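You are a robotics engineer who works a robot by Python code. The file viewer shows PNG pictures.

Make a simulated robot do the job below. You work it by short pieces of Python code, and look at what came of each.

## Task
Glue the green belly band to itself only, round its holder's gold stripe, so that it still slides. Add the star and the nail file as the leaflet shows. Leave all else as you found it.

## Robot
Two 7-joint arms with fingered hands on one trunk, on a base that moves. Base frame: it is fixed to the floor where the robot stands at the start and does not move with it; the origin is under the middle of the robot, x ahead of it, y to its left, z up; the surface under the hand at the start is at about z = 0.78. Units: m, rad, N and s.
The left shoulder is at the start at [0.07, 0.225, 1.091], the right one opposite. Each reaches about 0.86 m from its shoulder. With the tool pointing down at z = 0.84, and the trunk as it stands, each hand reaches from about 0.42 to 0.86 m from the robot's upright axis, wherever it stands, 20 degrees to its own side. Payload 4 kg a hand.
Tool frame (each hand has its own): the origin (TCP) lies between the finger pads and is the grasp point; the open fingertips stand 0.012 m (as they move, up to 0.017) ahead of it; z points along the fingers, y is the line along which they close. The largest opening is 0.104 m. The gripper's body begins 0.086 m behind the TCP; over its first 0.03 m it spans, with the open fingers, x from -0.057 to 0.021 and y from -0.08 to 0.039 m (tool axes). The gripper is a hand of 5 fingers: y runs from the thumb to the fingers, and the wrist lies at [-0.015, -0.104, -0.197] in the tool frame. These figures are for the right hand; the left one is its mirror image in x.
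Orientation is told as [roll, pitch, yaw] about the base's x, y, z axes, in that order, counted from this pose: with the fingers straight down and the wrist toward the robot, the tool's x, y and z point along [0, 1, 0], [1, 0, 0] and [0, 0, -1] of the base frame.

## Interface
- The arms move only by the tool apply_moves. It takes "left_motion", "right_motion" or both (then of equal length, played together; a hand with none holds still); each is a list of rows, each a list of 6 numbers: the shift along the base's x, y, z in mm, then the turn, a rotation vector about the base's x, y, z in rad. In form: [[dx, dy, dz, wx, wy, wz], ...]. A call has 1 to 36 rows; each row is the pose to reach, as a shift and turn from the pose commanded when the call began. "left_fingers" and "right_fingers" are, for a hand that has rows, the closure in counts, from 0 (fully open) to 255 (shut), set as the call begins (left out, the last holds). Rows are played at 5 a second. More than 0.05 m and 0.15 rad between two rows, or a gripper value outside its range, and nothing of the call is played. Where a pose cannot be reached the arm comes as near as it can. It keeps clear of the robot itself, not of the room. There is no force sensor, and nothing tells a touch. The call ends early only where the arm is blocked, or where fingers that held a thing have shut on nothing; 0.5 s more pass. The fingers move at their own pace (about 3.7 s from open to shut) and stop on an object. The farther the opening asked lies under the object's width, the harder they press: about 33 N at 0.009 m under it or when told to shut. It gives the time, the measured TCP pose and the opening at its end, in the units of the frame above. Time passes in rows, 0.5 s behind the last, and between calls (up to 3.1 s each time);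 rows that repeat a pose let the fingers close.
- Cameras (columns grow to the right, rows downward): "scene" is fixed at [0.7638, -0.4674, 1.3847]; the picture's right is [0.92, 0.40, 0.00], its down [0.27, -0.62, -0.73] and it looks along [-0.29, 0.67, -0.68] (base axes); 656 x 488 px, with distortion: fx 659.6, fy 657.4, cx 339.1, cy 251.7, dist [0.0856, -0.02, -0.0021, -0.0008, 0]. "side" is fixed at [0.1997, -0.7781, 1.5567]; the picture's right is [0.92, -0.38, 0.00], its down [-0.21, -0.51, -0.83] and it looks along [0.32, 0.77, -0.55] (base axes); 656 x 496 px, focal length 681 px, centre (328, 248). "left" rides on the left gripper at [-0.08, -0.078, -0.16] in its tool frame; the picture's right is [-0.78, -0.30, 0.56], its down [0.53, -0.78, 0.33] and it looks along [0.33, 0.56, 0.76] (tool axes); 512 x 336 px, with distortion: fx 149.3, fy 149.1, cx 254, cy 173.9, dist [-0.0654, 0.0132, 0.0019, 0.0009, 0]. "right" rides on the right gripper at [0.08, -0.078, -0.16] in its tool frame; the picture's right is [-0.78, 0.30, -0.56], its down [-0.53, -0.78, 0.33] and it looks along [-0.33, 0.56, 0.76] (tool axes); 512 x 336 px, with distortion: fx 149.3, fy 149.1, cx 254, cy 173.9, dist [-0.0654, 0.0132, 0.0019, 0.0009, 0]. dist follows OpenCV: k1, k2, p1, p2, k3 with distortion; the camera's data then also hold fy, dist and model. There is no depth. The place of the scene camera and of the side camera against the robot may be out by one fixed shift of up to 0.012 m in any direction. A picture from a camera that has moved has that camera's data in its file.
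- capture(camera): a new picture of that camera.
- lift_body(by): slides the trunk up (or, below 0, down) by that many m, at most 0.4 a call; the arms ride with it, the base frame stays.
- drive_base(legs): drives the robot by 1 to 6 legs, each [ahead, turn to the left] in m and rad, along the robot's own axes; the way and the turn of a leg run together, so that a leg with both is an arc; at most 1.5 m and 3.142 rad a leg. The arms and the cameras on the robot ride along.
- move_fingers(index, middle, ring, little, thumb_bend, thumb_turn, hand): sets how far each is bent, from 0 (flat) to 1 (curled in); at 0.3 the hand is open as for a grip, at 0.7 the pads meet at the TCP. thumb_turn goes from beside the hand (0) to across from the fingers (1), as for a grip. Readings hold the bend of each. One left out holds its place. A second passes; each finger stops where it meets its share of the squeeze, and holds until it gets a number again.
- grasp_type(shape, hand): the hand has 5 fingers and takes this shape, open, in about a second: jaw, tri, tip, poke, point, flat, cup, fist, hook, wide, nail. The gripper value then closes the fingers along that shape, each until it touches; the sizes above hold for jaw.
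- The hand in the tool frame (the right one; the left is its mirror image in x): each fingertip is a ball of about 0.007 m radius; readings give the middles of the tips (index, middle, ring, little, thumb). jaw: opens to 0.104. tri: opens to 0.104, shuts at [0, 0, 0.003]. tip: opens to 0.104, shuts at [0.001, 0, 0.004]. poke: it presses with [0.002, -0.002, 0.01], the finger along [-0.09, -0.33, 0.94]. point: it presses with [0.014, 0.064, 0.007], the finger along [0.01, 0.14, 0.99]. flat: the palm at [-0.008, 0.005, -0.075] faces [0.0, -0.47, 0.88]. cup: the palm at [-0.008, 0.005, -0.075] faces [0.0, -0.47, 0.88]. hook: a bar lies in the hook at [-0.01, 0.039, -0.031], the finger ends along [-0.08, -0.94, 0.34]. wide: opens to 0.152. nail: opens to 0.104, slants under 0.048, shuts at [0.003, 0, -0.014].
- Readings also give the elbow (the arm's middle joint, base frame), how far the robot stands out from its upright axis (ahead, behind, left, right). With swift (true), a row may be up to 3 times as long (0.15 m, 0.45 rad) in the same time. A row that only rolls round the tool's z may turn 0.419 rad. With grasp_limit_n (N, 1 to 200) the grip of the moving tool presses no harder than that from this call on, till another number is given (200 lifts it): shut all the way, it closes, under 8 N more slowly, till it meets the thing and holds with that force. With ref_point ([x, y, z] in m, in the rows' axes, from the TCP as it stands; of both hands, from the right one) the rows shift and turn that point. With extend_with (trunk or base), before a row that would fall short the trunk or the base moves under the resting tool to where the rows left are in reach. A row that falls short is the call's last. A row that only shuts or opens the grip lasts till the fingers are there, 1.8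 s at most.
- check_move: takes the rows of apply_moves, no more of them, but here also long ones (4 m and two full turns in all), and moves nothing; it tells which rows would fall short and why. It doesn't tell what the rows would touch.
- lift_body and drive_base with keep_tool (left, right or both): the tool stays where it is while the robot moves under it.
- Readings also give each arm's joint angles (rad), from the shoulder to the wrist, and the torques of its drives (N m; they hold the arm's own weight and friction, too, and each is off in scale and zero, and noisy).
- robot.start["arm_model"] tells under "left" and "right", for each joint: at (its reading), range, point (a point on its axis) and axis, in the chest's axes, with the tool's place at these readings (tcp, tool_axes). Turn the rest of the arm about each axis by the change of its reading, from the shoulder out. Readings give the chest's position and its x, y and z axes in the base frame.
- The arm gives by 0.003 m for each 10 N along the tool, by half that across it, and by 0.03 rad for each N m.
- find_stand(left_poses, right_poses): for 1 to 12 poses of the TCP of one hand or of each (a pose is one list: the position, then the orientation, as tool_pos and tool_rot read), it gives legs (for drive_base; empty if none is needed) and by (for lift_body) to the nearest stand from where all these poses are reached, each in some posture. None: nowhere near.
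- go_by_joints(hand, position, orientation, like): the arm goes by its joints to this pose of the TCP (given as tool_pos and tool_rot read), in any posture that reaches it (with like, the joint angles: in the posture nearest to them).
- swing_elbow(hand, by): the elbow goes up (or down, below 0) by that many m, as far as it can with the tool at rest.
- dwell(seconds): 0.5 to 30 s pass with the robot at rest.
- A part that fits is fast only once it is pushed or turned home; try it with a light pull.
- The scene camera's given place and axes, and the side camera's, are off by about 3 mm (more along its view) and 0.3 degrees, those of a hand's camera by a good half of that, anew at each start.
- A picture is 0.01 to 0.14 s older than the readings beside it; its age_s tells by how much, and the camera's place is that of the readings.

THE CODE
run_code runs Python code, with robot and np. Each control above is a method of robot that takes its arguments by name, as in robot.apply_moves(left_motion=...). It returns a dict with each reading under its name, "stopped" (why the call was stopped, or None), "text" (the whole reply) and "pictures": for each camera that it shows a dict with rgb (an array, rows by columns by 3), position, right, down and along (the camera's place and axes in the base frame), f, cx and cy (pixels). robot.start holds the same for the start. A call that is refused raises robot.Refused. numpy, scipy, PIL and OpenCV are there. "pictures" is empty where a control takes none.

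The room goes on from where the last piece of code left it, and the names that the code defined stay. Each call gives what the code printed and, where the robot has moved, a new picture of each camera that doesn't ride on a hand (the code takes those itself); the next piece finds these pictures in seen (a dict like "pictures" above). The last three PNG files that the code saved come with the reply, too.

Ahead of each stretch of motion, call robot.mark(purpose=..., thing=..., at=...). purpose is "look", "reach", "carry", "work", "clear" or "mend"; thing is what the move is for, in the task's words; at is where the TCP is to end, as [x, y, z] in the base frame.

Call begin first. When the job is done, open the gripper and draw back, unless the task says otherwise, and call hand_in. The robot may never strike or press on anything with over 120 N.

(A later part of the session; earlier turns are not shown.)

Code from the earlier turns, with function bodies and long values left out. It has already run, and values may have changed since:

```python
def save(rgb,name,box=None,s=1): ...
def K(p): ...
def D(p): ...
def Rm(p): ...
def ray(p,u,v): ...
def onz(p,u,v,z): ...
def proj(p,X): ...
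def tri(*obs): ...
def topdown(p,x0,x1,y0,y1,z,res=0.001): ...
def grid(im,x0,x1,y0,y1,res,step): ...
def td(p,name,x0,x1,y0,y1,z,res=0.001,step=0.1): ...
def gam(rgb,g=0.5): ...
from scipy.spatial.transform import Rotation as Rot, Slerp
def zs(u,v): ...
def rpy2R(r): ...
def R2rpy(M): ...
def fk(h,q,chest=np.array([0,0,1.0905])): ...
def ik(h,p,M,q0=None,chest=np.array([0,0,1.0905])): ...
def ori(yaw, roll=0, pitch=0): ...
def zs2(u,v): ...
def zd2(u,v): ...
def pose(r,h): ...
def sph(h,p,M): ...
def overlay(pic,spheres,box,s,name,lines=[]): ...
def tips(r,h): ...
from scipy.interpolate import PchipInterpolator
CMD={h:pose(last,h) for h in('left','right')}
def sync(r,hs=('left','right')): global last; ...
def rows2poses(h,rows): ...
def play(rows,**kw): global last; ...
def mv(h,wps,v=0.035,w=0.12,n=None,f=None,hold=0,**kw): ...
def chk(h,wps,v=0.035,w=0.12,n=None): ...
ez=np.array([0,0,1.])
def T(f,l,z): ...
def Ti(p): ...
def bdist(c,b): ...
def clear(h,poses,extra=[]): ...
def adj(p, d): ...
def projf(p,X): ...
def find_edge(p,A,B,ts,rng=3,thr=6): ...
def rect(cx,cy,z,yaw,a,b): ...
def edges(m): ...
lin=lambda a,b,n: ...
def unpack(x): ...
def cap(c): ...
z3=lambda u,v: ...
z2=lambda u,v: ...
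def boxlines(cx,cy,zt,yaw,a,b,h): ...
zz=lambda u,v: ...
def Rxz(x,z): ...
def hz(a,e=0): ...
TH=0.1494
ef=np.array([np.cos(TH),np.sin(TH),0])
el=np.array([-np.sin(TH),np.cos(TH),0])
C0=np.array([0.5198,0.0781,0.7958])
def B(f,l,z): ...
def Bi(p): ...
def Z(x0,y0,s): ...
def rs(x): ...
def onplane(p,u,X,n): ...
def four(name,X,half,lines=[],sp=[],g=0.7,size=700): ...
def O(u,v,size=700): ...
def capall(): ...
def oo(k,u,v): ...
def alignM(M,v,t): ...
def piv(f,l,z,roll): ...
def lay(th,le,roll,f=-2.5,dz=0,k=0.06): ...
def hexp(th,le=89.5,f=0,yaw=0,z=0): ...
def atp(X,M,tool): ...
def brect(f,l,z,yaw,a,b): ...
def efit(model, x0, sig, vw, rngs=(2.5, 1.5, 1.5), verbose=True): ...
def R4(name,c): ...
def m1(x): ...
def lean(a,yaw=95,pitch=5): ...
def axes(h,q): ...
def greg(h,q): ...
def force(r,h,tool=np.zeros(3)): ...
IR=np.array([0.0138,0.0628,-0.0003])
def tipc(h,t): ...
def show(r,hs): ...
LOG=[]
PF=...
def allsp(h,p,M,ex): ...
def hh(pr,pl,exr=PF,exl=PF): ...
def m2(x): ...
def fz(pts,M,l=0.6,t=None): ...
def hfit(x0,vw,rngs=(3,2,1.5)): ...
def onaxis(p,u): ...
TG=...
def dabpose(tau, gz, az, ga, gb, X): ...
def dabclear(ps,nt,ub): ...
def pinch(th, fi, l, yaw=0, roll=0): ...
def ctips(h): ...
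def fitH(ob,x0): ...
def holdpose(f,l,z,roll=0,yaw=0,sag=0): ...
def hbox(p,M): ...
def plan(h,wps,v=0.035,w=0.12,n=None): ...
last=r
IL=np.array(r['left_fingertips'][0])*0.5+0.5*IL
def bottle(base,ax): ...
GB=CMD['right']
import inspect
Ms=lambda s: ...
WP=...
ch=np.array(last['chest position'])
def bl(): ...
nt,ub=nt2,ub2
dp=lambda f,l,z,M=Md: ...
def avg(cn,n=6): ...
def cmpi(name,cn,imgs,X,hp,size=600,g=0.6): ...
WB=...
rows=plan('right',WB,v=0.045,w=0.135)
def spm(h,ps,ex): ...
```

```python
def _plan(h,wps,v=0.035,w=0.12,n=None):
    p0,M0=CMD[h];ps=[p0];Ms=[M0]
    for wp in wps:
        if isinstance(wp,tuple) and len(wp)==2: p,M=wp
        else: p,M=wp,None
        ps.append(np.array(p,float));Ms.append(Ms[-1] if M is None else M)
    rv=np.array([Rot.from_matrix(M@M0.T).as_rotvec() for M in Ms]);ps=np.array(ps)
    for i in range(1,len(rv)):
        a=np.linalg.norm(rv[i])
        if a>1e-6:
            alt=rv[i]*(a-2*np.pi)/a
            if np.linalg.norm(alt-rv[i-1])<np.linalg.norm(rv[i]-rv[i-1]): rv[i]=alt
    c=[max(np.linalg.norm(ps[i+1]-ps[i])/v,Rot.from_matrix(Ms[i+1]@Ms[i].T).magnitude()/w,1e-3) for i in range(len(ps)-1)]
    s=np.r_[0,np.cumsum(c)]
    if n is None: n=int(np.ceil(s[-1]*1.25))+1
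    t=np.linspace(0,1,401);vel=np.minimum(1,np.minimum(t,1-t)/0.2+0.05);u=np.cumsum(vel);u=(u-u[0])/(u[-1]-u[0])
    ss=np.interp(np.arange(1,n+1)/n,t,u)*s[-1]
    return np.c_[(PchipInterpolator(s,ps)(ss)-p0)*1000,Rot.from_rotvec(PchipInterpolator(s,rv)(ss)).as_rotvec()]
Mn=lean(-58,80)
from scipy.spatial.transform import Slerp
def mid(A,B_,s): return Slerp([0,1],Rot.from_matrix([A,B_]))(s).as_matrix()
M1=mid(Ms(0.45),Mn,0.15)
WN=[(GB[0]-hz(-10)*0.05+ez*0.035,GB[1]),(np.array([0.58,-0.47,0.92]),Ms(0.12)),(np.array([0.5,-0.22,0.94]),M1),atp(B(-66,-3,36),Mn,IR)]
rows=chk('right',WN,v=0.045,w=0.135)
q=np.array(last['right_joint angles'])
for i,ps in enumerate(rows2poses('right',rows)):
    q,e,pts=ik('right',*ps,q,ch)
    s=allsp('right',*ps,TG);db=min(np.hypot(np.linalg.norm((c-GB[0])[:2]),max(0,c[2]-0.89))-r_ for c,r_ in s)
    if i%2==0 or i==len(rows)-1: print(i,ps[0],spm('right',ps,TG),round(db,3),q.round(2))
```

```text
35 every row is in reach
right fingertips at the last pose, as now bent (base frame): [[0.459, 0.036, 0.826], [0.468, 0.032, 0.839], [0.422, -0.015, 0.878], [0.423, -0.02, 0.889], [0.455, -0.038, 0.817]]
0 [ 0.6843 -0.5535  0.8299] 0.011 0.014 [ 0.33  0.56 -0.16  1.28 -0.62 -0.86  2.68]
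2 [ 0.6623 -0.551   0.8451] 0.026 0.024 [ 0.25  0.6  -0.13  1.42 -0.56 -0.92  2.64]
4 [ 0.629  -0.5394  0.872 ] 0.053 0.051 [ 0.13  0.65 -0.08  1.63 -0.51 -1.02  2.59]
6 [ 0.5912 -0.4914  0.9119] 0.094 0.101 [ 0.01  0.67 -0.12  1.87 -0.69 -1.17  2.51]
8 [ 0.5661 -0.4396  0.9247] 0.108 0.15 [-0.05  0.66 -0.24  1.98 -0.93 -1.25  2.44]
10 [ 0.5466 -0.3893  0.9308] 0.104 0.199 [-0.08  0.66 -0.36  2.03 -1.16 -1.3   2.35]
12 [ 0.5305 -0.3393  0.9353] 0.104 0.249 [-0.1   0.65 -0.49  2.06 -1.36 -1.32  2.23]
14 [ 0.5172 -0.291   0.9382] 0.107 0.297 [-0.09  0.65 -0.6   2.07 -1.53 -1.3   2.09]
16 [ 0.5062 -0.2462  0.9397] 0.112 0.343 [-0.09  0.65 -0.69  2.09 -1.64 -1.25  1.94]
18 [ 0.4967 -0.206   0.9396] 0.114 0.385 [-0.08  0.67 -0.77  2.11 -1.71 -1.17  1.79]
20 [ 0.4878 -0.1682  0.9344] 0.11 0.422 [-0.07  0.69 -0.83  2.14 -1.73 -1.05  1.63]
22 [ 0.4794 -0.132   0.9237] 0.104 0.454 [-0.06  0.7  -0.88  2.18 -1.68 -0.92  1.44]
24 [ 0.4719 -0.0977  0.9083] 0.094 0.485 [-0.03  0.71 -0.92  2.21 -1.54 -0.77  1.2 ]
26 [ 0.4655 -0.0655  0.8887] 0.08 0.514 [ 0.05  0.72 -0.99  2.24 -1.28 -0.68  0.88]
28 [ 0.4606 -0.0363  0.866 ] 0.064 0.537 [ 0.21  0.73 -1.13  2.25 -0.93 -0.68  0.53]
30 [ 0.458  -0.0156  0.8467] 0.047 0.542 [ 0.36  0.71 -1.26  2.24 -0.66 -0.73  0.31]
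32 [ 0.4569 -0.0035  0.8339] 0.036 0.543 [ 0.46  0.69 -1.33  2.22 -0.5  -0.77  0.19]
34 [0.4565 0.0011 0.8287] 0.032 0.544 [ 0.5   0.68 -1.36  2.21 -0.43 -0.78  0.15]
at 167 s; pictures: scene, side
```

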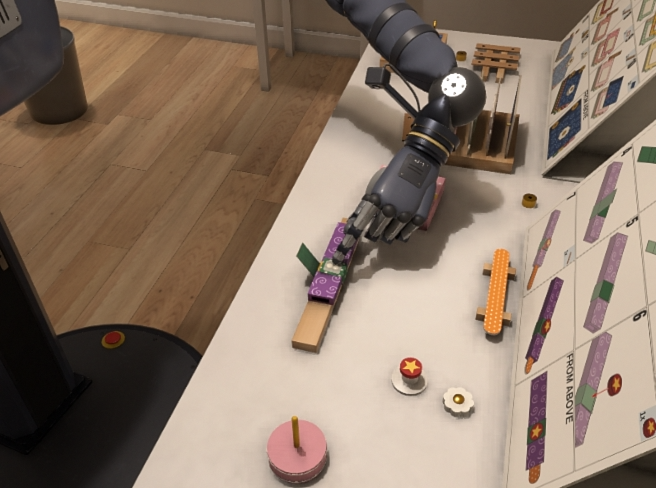

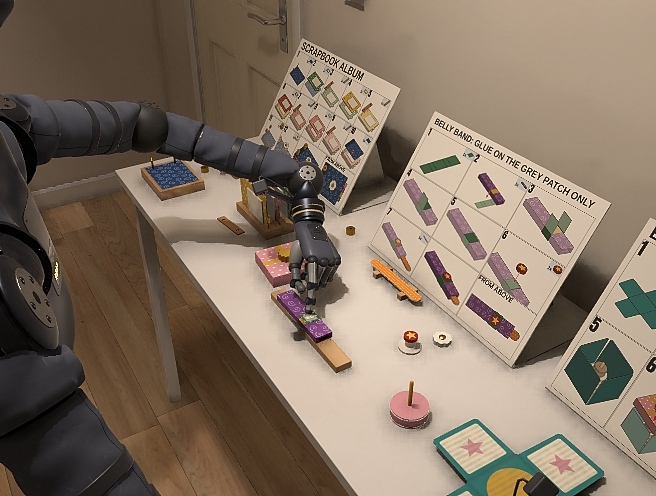

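```python
robot.mark(purpose='reach',thing='near flap of the belly band',at=WN[-1][0].tolist())
r=play({'right':rows})
last=robot.grasp_type(shape='point',hand='right');show(last,['right'])
capall()
tp=lambda h:CMD[h][0]+CMD[h][1]@np.array(last[h+'_fingertips'][0])
four('b.png',B(-20,0,22),0.06,sp=[(tp('right'),0.0063),(tp('left'),0.0063)],g=0.8)
four('a.png',GB[0],0.1)
print(Bi(tp('right')),Bi(tp('left')))
```

```text
t 174.7 stopped: None chest [0.0273, 0.0014, 1.1593]
left [0.5269 0.1478 0.7989] err [ 0.1 -1.6 -2.3] [ 0.002 -0.001  0.003] w 0.0959 F [-0.   0.1  0. ] idx [-0.0122  0.062   0.0001]
right [ 0.4564 -0.0013  0.827 ] err [-0.5 -2.4 -1.7] [-0.001  0.001 -0.004] w 0.06 F [-0.3 -0.4 -0. ] idx [0.0082 0.0361 0.005 ]
   bend [0.47, 0.47, 0.95, 0.96, 0.47, 1.0] q [0.445, 0.674, -1.307, 2.21, -0.426, -0.764, 0.105] elbow [0.2162, -0.4132, 0.9192]
t 176.3 stopped: None chest [0.0274, 0.0012, 1.1593]
left [0.5269 0.1477 0.7989] err [ 0.1 -1.7 -2.3] [ 0.002 -0.001  0.003] w 0.0959 F [-0.  -0.1 -0. ] idx [-0.0122  0.062   0.0001]
right [ 0.4566 -0.0015  0.8268] err [-0.3 -2.6 -1.9] [ 0.001  0.    -0.004] w 0.0 F [ 1.2  1.1 -0.5] idx [0.0123 0.0623 0.0017]
   bend [0.26, 0.96, 0.97, 0.96, 0.98, 0.57] q [0.443, 0.674, -1.307, 2.21, -0.428, -0.763, 0.105] elbow [0.2195, -0.415, 0.9176]
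[-63.7  -4.1  36. ] [ 7.3  9.3 21.8]
at 176 s; pictures: scene, side, b.png, a.png
```

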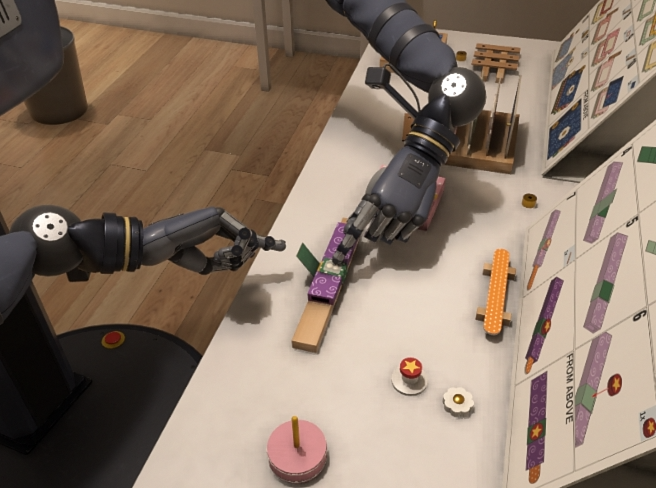

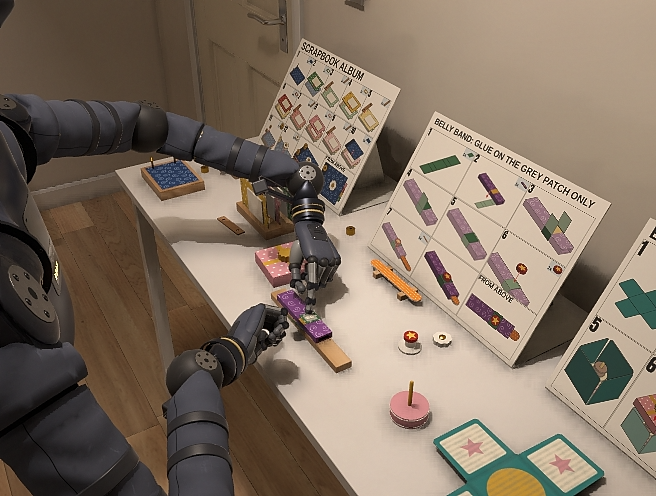

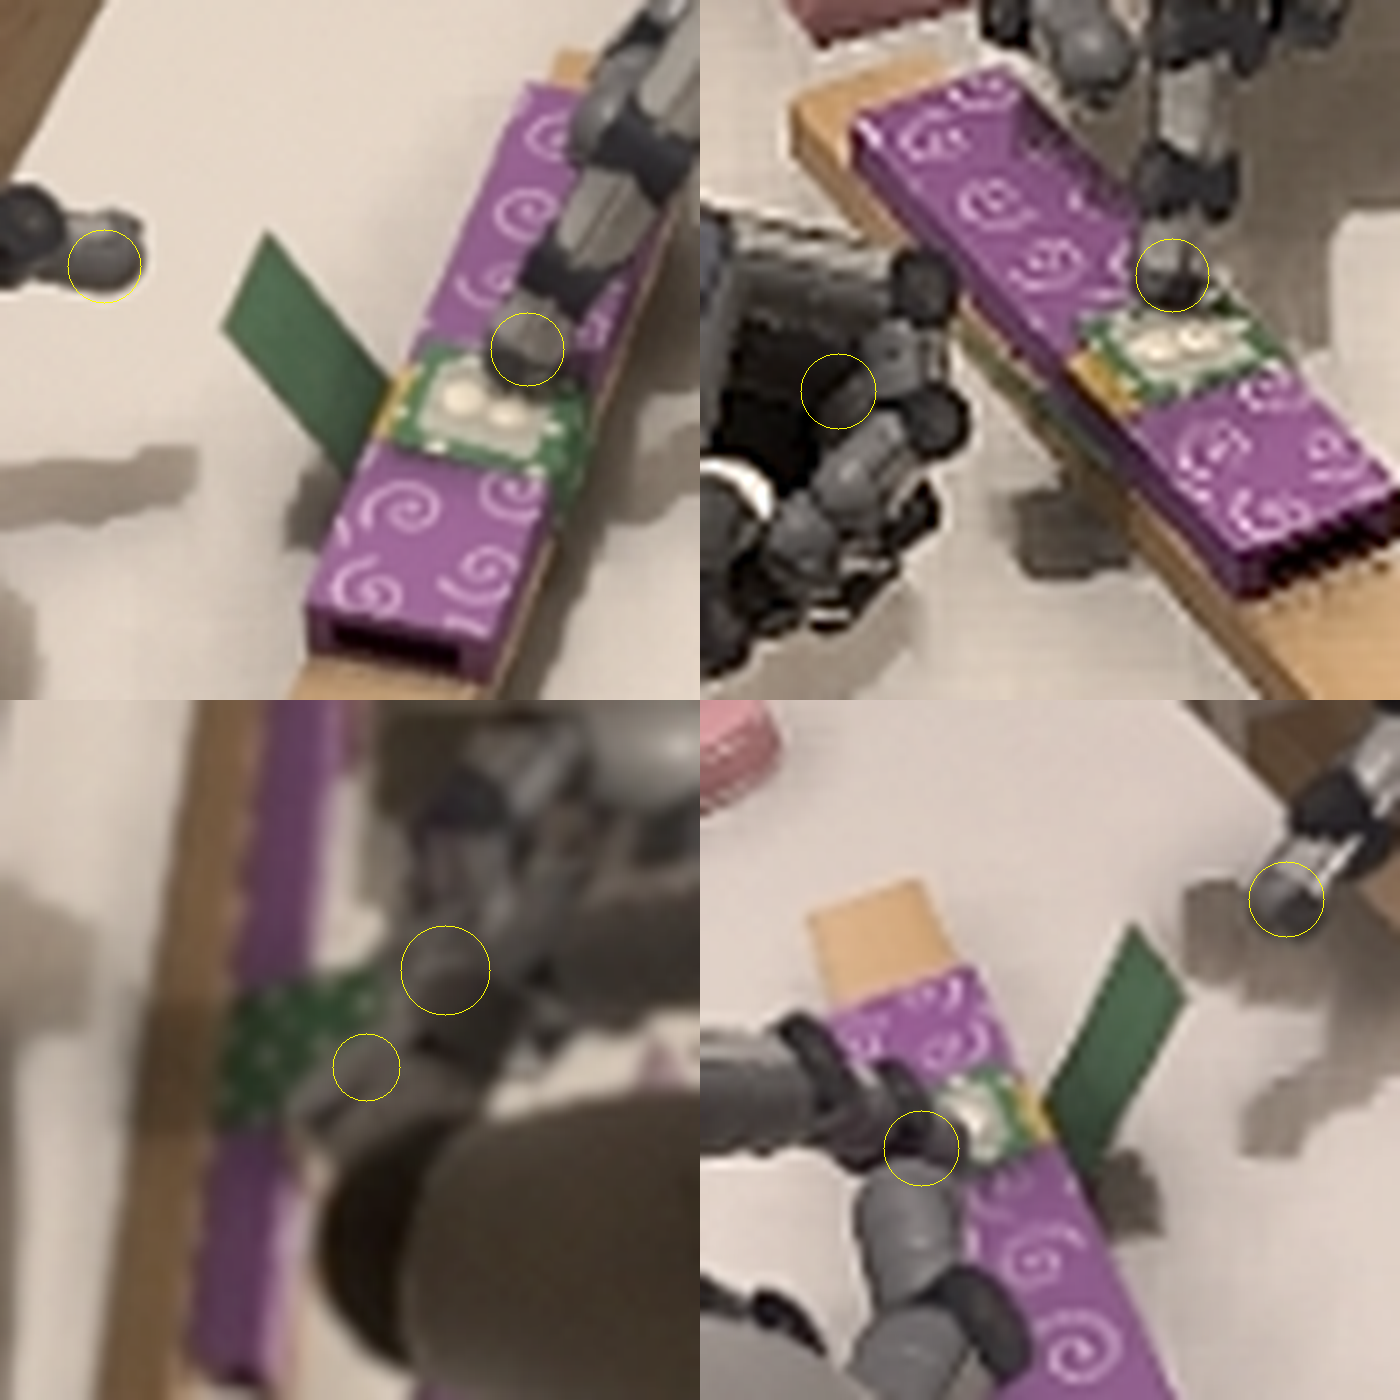

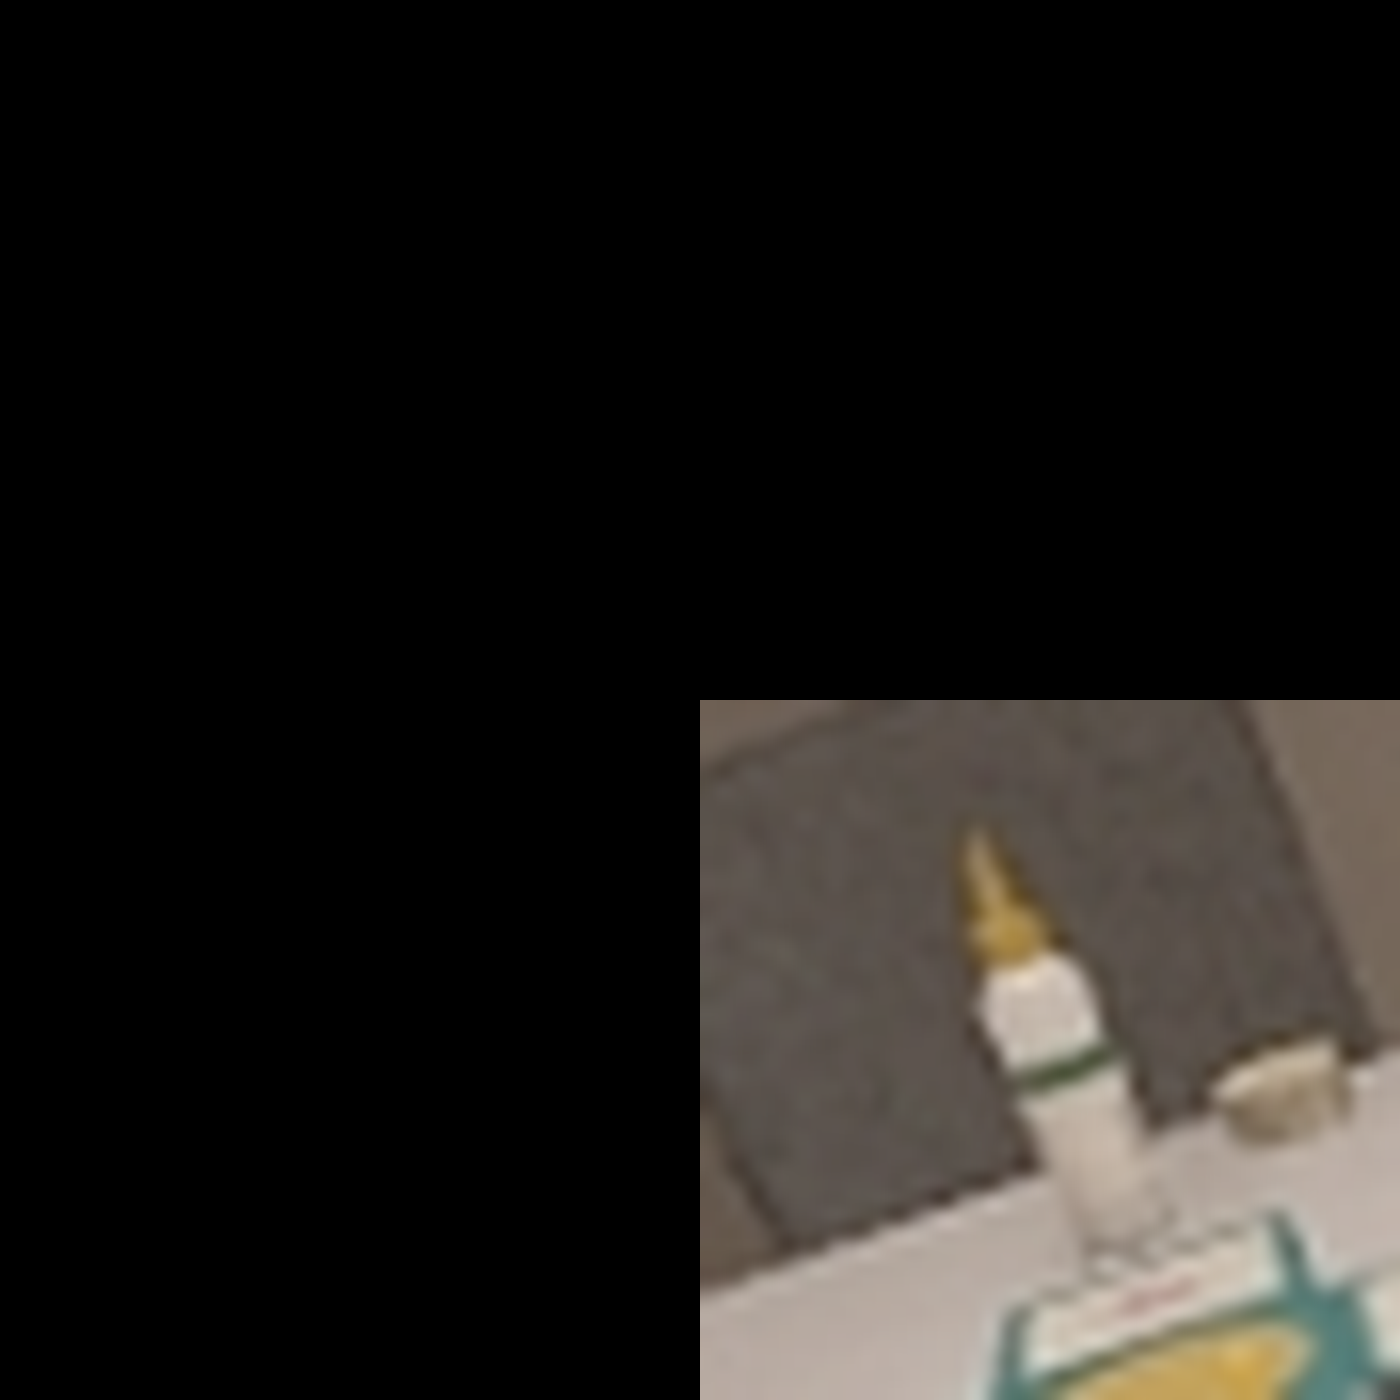

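```python
IR2=np.array([0.013,0.0625,0.0008])
rt=lambda f,z,a,l=-3:atp(B(f,l,z),lean(a,80),IR2)
W=[rt(-46,30.5,-58),rt(-36,33,-57),rt(-26,35.5,-55),rt(-16,36.3,-52),rt(-8,35.2,-49)]
rr=plan('right',W,n=13)
rl=plan('left',[CMD['left'][0]-ez*0.0025],n=3);rl=np.r_[rl,np.repeat(rl[-1:],10,0)]
robot.mark(purpose='work',thing='near flap of the belly band',at=W[-1][0].tolist())
r=play({'right':rr,'left':rl})
for c in('scene','side','left','right'): avg(c,3)
four('b.png',B(-5,0,22),0.045,sp=[(tp('right'),0.0063),(tp('left'),0.0063)],g=0.7)
print(Bi(tp('right')),Bi(tp('left')))
```

```text
t 179.1 stopped: None chest [0.0274, 0.0013, 1.1596]
left [0.5262 0.1488 0.7967] err [-0.4 -0.5 -2. ] [ 0.002 -0.001  0.003] w 0.0959 F [ 0.2 -0.3  0.4] idx [-0.0136  0.062  -0.0005]
   bend [0.29, 1.0, 1.0, 1.0, 0.98, 0.87] q [1.133, 0.71, -1.504, 1.203, 2.327, -1.185, -1.141] elbow [0.3359, 0.4252, 1.0507]
right [0.5111 0.0086 0.8286] err [-1.3 -1.3 -0.9] [-0.002 -0.002 -0.002] w 0.0 F [ 1.3  1.1 -0.4] idx [0.0137 0.059  0.0016]
   bend [0.28, 1.0, 1.0, 1.0, 0.98, 0.87] q [0.705, 0.621, -1.344, 2.079, -0.023, -0.78, 0.054] elbow [0.2822, -0.4028, 0.9494]
[-8.8 -6.1 33.5] [ 6.3  9.5 20.4]
at 179 s; pictures: scene, side, b.png
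```

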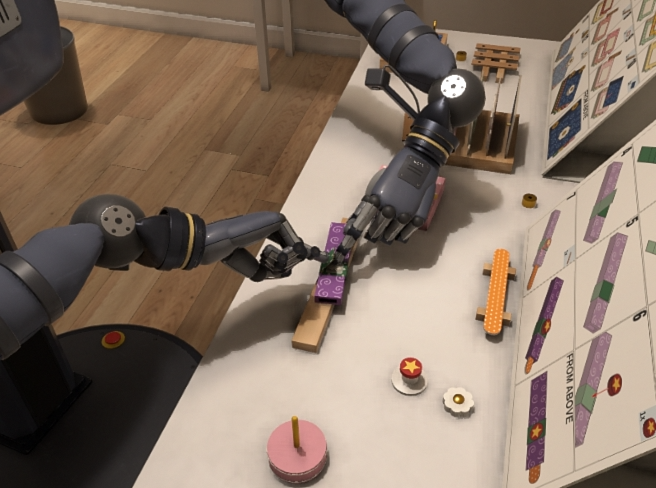

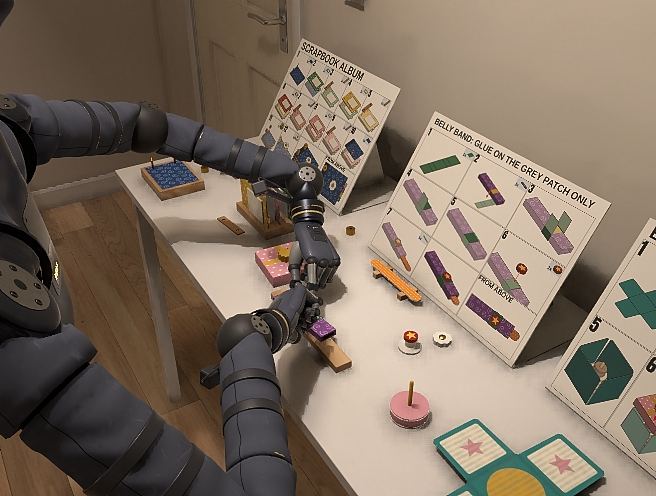

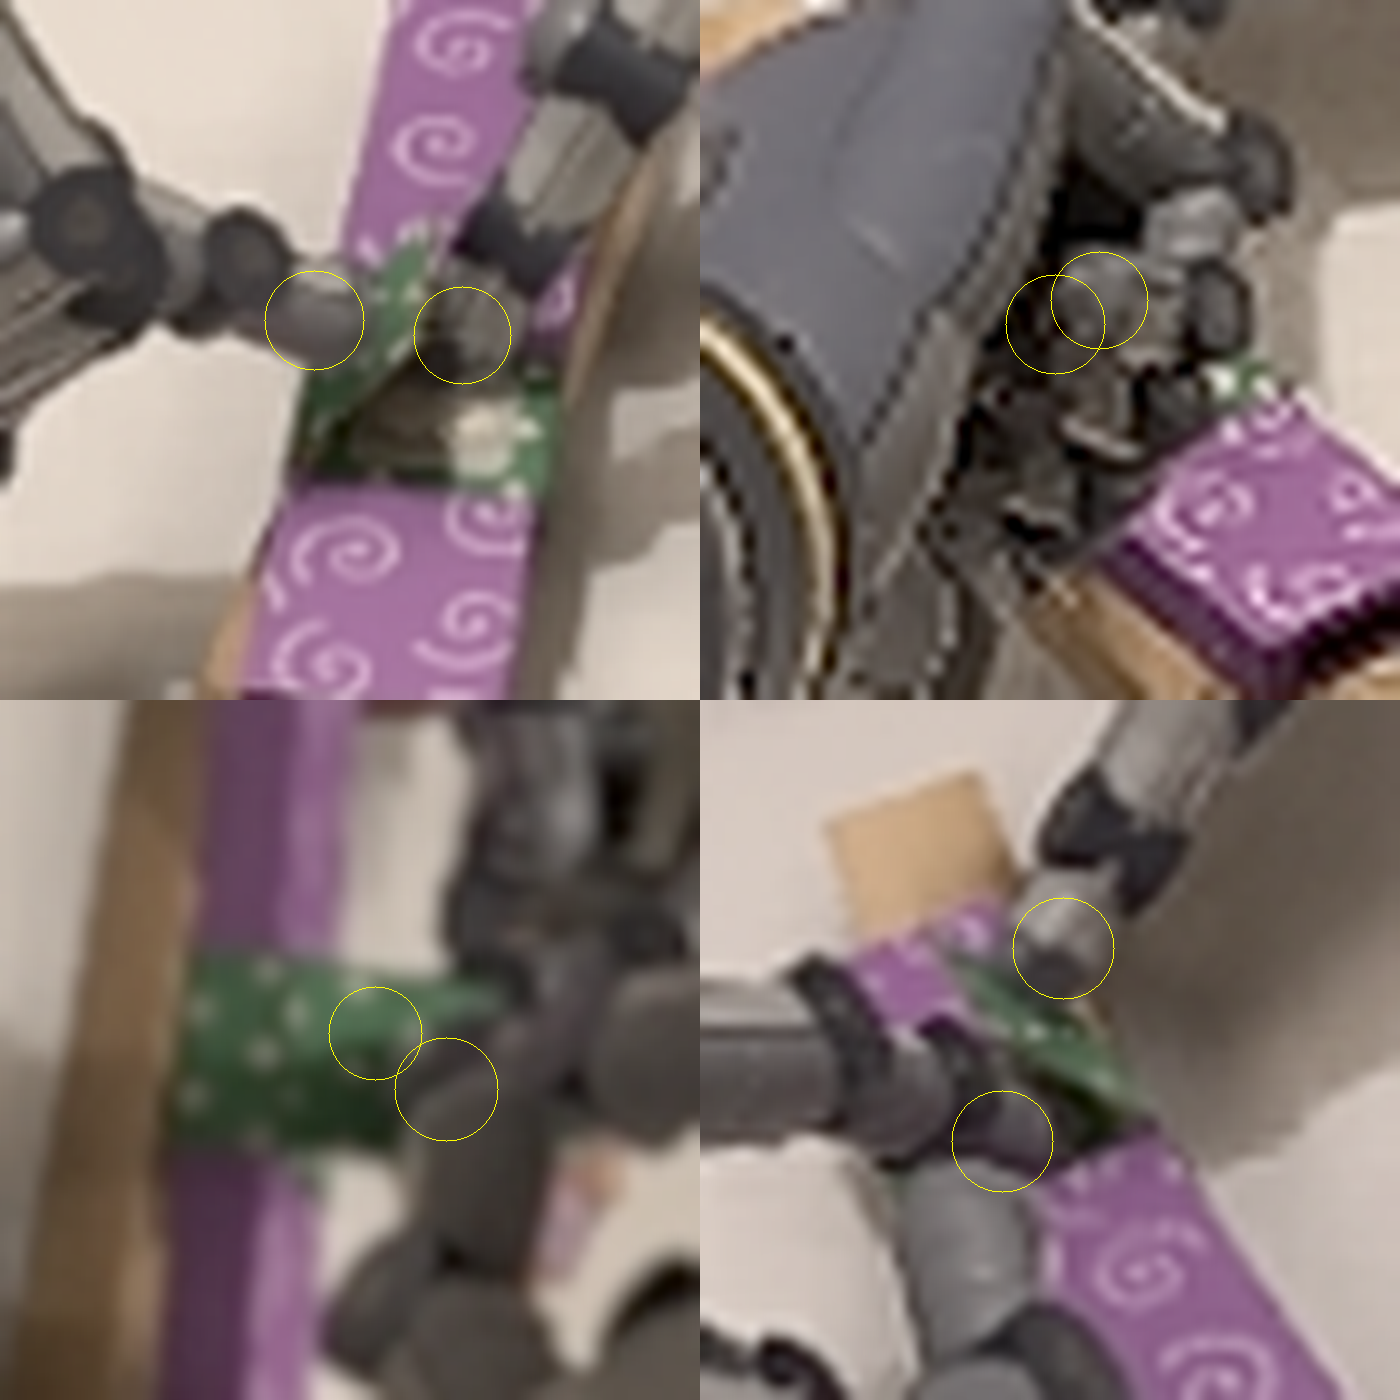

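```python
four('b.png',B(0,15,15),0.085,g=0.7)
```

```text
at 179 s; pictures: b.png
```

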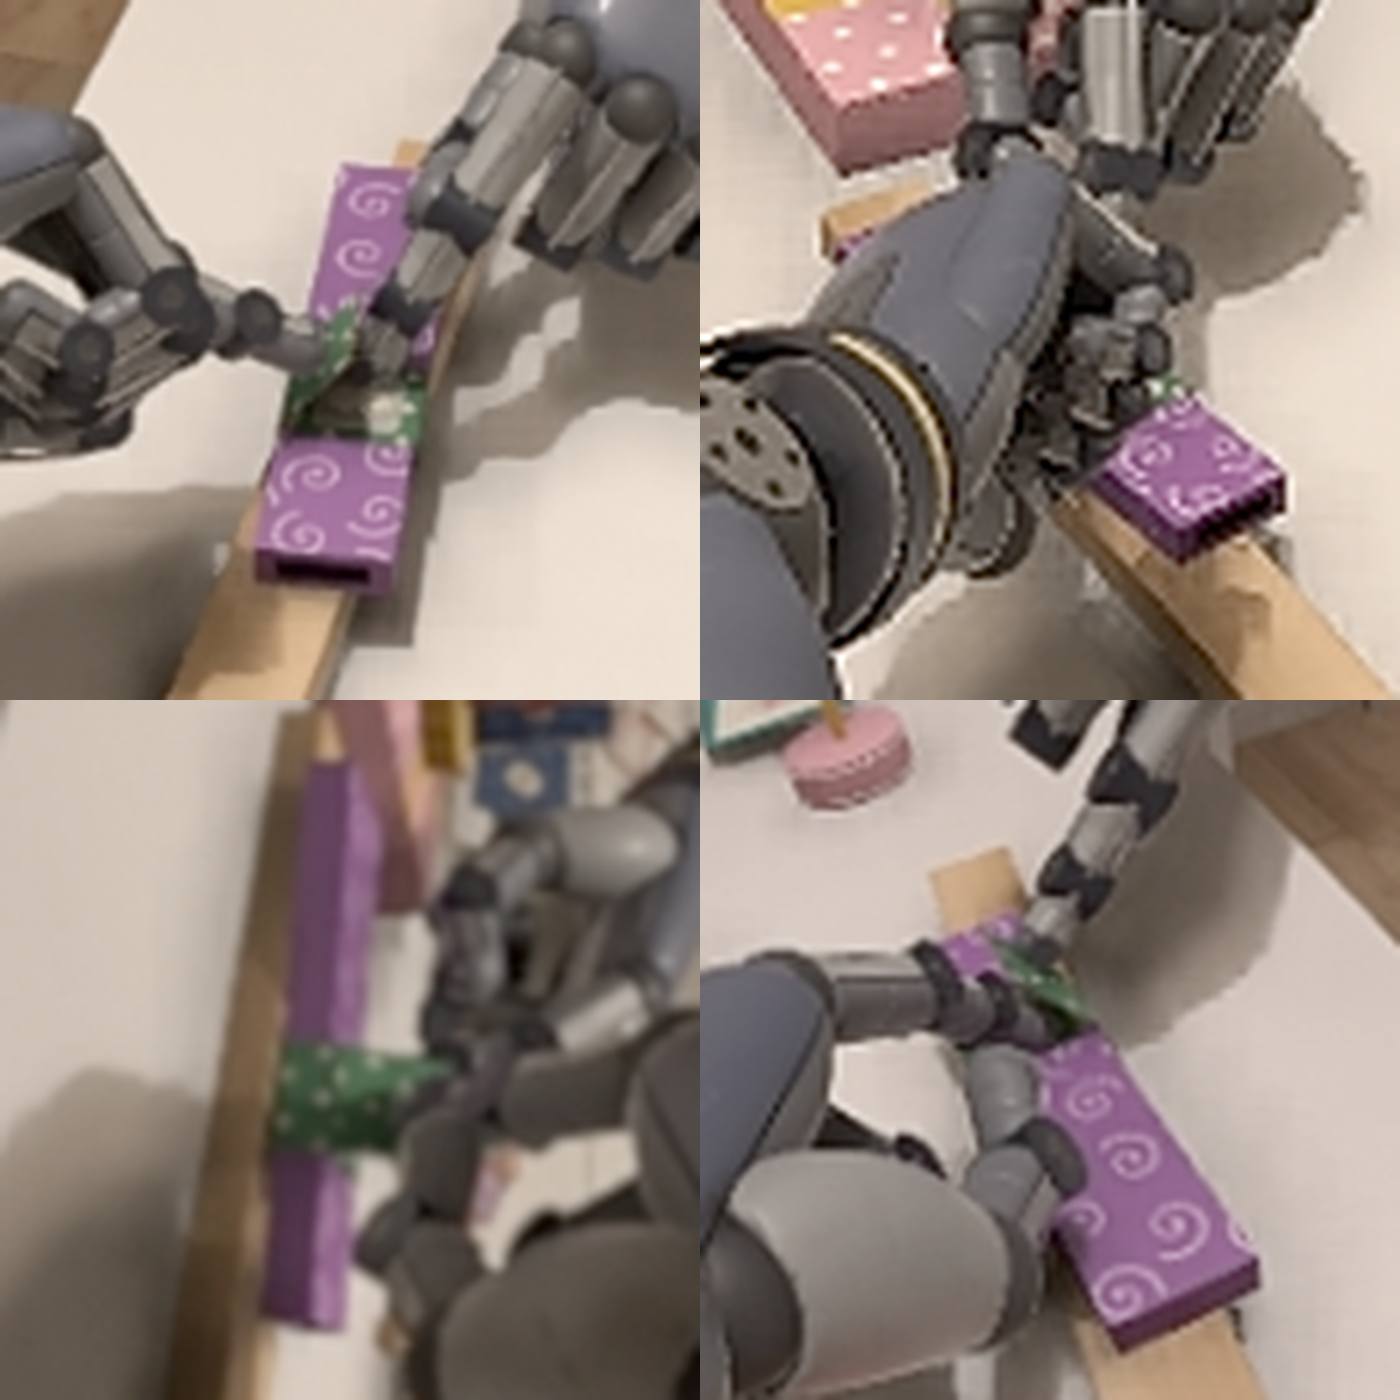

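```python
def ob(k,u,v): o=O(u,v);return (o[0],k,np.array(o[1:]))
obs=[ob((0,1,1),254,549),ob((0,-1,1),393,563),ob((1,1,1),342,164),ob((0,1,1),1180,530),ob((0,-1,1),1286,475),ob((0,1,0),1181,562),ob((1,1,1),1261,1261),ob((1,-1,1),1116,1333),ob((0,1,1),1011,912),ob((0,-1,1),938,938),ob((0,1,0),264,1325),ob((1,1,0),308,765)]
Hp,HM=fitH(obs,np.r_[B(12,-51,0.8),TH+np.radians(100),0,0])
four('b.png',B(-5,0,22),0.045,lines=hbox(Hp,HM),sp=[(tp('right'),0.0063),(tp('left'),0.0063)],g=0.6)
for uv in[(300,484),(545,492),(1148,1127),(1045,1185)]:
    X=onz(*O(*uv),B(0,0,14)[2]);print(uv,Bi(X),(HM.T@(X-Hp)*1000).round(1))
X,res=tri(O(405,352),O(945,948));print(Bi(X),res,(HM.T@(X-Hp)*1000).round(1))
for h in('left','right'):print((HM.T@(tp(h)-Hp)*1000).round(1))
```

```text
open end [ 10.4 -51.3   2. ] closed end [-7.1 87.7 -0.3] yaw,sag,roll [ 7.2  0.9 -0. ] rms 0.95
(300, 484) [ -8.1 -16.1  14. ] [37.  14.  12.6]
(545, 492) [22.4 -9.4 14. ] [ 39.9 -17.1  12.6]
(1148, 1127) [-11.8   8.6  14. ] [62.1 14.5 13. ]
(1045, 1185) [ 3.  12.7 14. ] [64.2 -0.6 13. ]
[  4.8 -11.2  35.9] [0.00024323602176669972, 0.00024323602176648385] [39.9  0.6 34.5]
[60.6 -3.5 19.4]
[46.7 13.4 32.3]
at 179 s; pictures: b.png
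```

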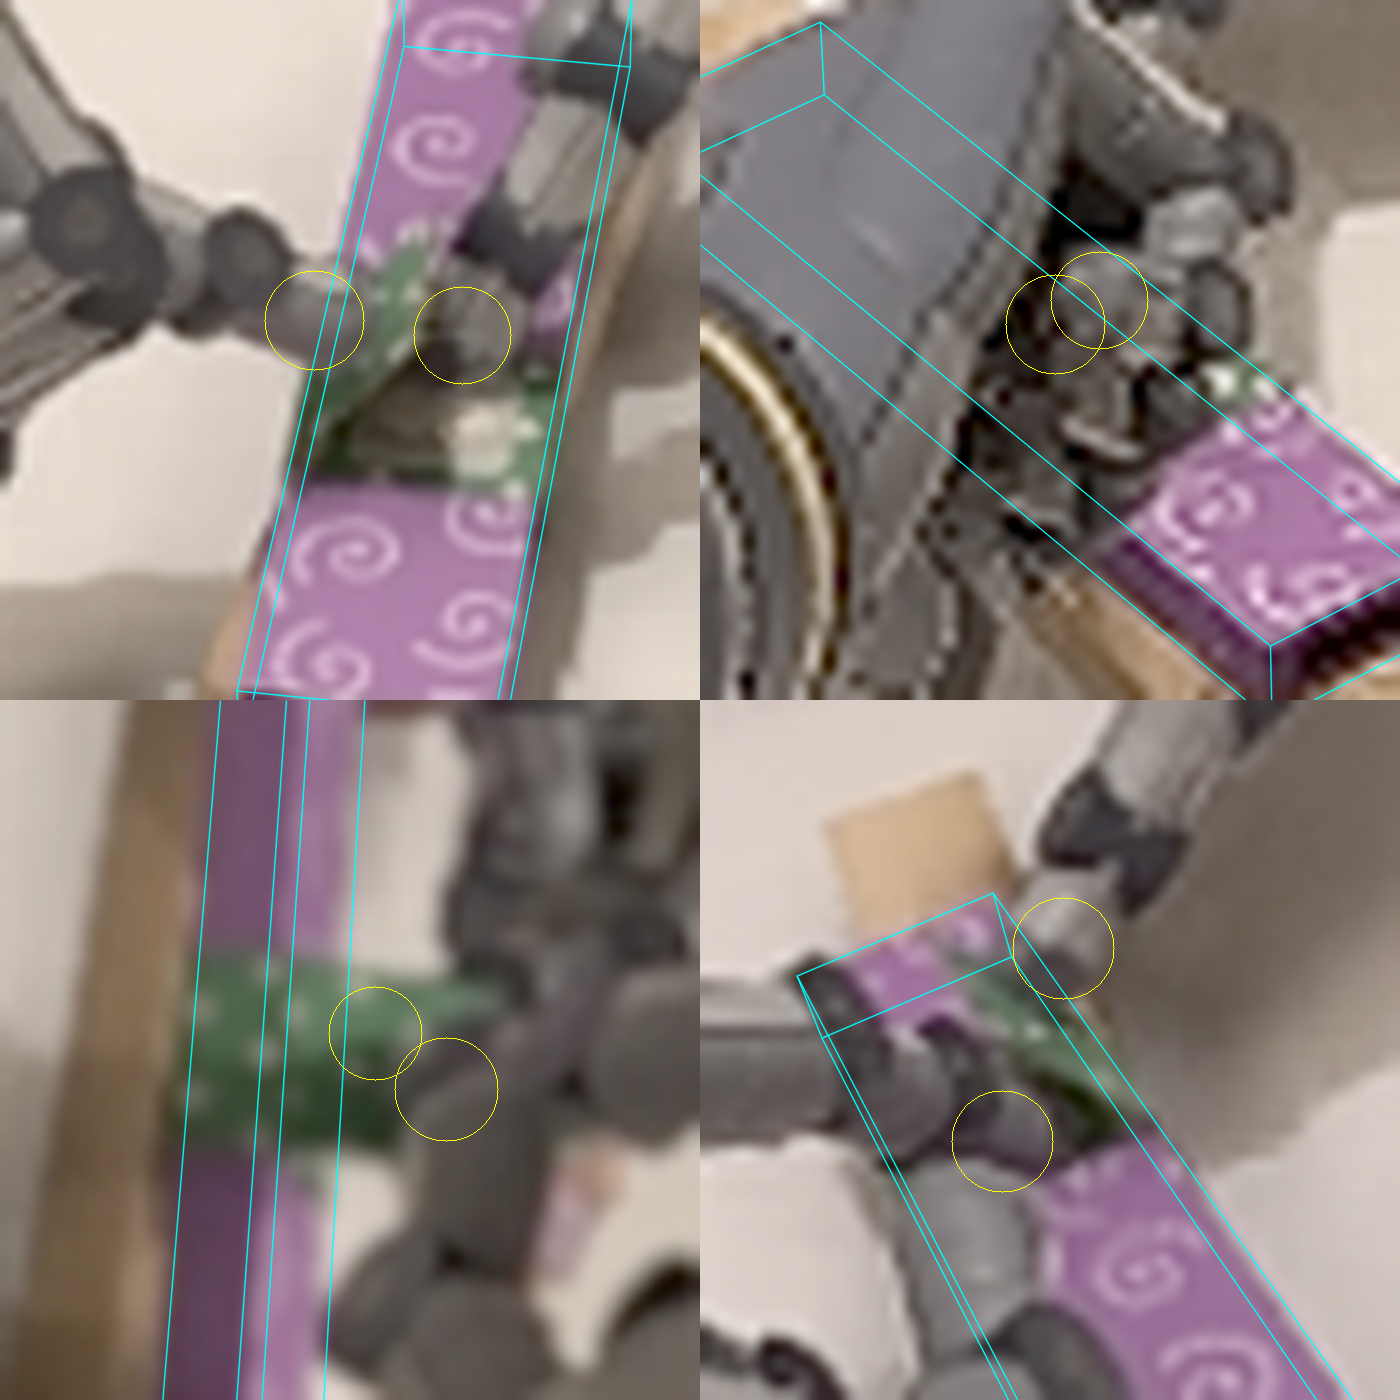

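```python
hy=np.radians(8.5);hf=ef*np.cos(hy)+el*np.sin(hy);hl=-ef*np.sin(hy)+el*np.cos(hy)
IRn=np.array(last['right_fingertips'][0]);t0=tp('right')
rl=plan('left',[CMD['left'][0]-ez*0.0016],n=2);rl=np.r_[rl,np.repeat(rl[-1:],5,0)]
W=[atp(t0+hf*0.0055+hl*0.0025-ez*0.0015,lean(-45,80),IRn)]
rr=plan('right',W,n=5);rr=np.r_[np.zeros((2,6)),rr]
robot.mark(purpose='work',thing='near flap of the belly band',at=W[-1][0].tolist())
r=play({'right':rr,'left':rl})
for c in('scene','side','left','right'): avg(c,3)
four('b.png',B(-5,0,22),0.045,sp=[(tp('right'),0.0063),(tp('left'),0.0063)],g=0.6)
print(Bi(tp('right')),Bi(tp('left')))
```

```text
t 180.9 stopped: None chest [0.0269, 0.0013, 1.1596]
left [0.525  0.149  0.7968] err [-1.6 -0.2 -0.3] [-0.005  0.001  0.003] w 0.0002 F [0.7 1.2 2.9] idx [-0.0136  0.0625  0.0002]
   bend [0.28, 1.0, 1.0, 1.0, 0.98, 0.87] q [1.127, 0.709, -1.501, 1.194, 2.332, -1.187, -1.148] elbow [0.3328, 0.4235, 1.0453]
right [0.5168 0.0128 0.8267] err [-0.2 -1.3 -1.9] [-0.    -0.001  0.001] w 0.0961 F [-0.8 -0.7  1.1] idx [ 0.0137  0.062  -0.001 ]
   bend [0.3, 1.0, 1.0, 1.0, 0.98, 0.87] q [0.77, 0.607, -1.358, 2.054, 0.115, -0.796, 0.033] elbow [0.2968, -0.3972, 0.9602]
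[-4.7  0.2 34.4] [ 6.   8.9 18.3]
at 181 s; pictures: scene, side, b.png
```

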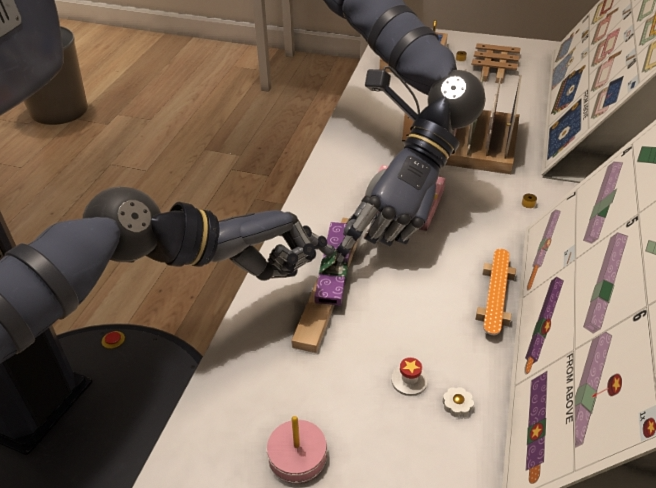

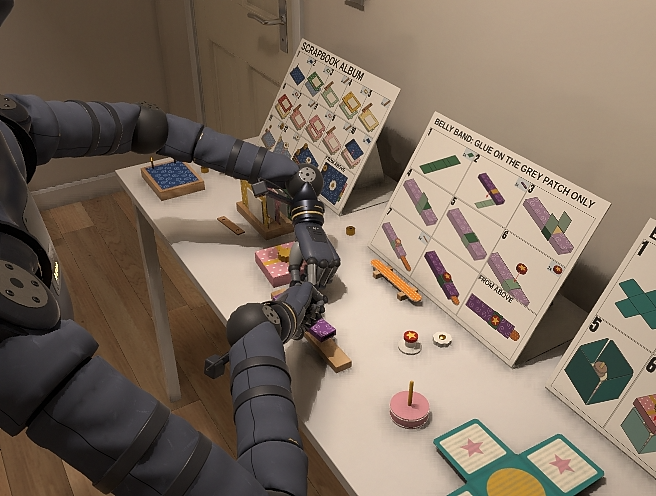

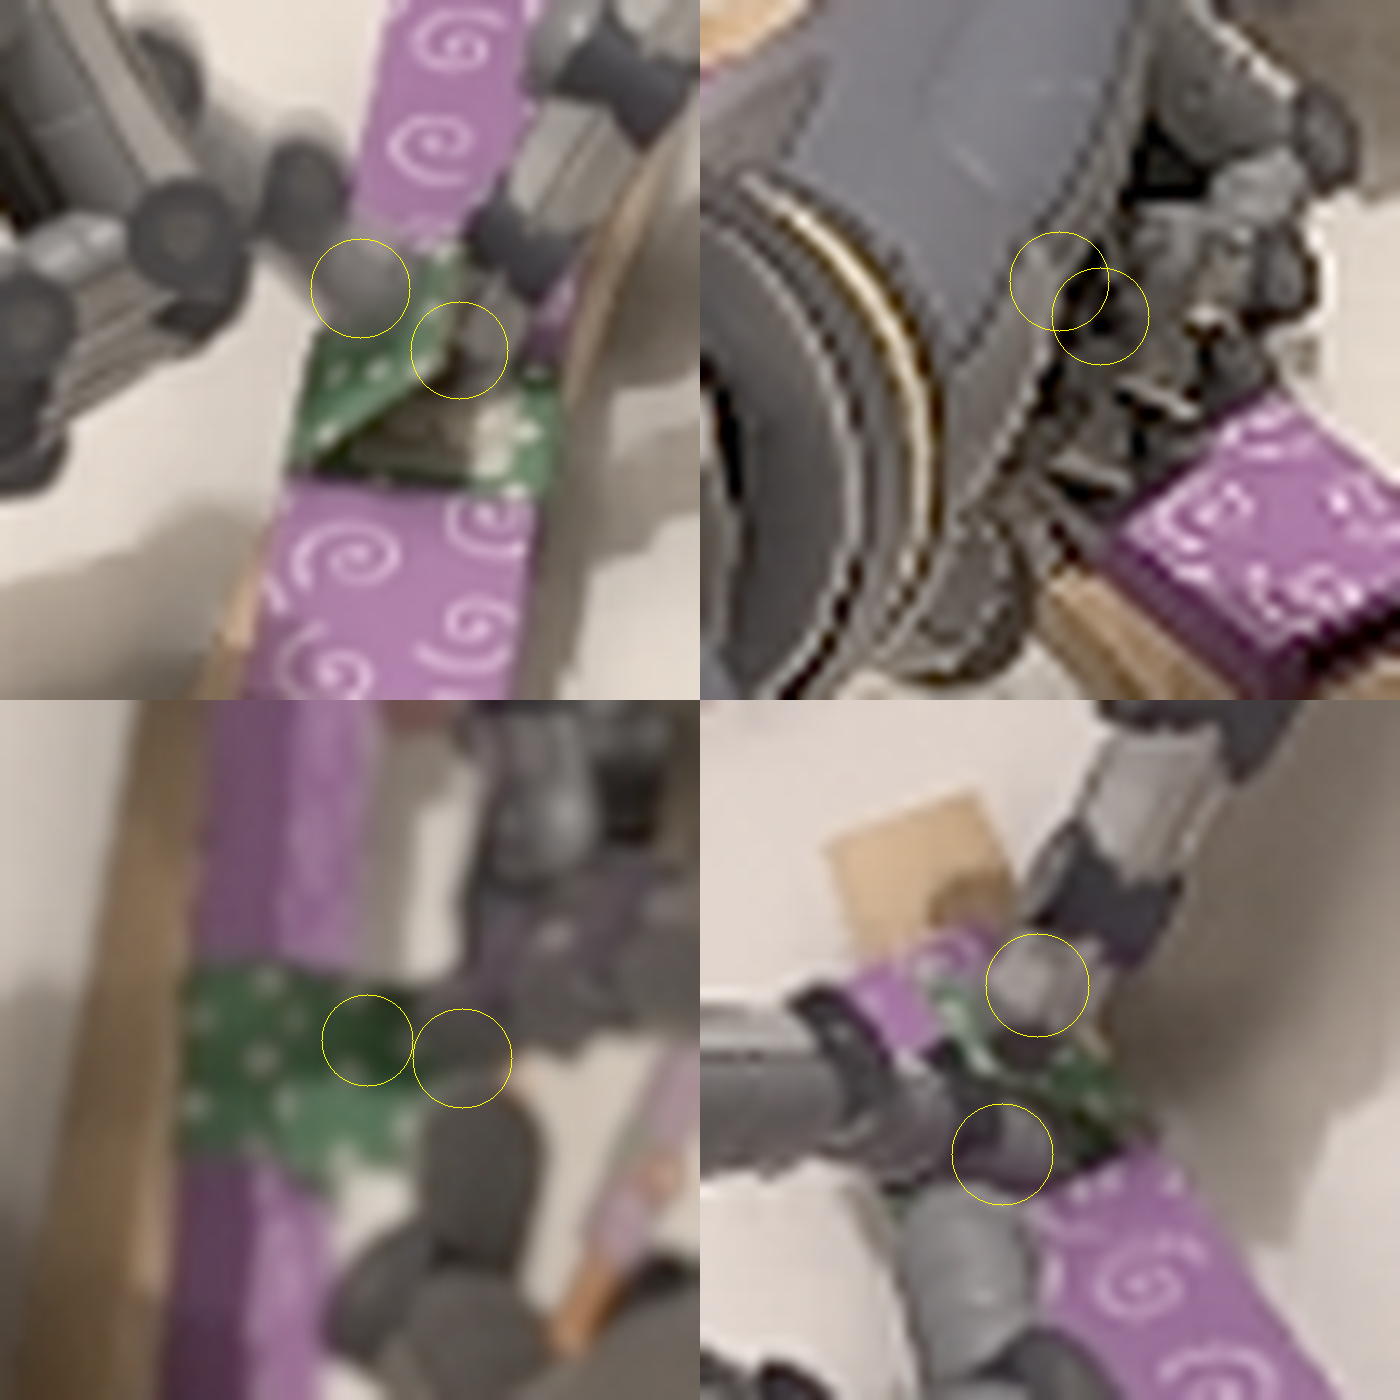

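```python
def look(X=B(-2,0,22),half=0.045,g=0.6,n=3,name='b.png',lines=[],tips=True):
    global last
    for c in('scene','side','left','right'): avg(c,n)
    r=robot.capture(camera='scene')
    if 'right_fingertips' in r: last=r;show(r,[])
    four(name,X,half,lines=lines,sp=[(tp('right'),0.0063),(tp('left'),0.0063)] if tips else [],g=g)
    print(Bi(tp('right')),Bi(tp('left')))
look()
```

```text
[-4.7  0.2 34.4] [ 6.   8.9 18.3]
at 181 s; pictures: b.png
```

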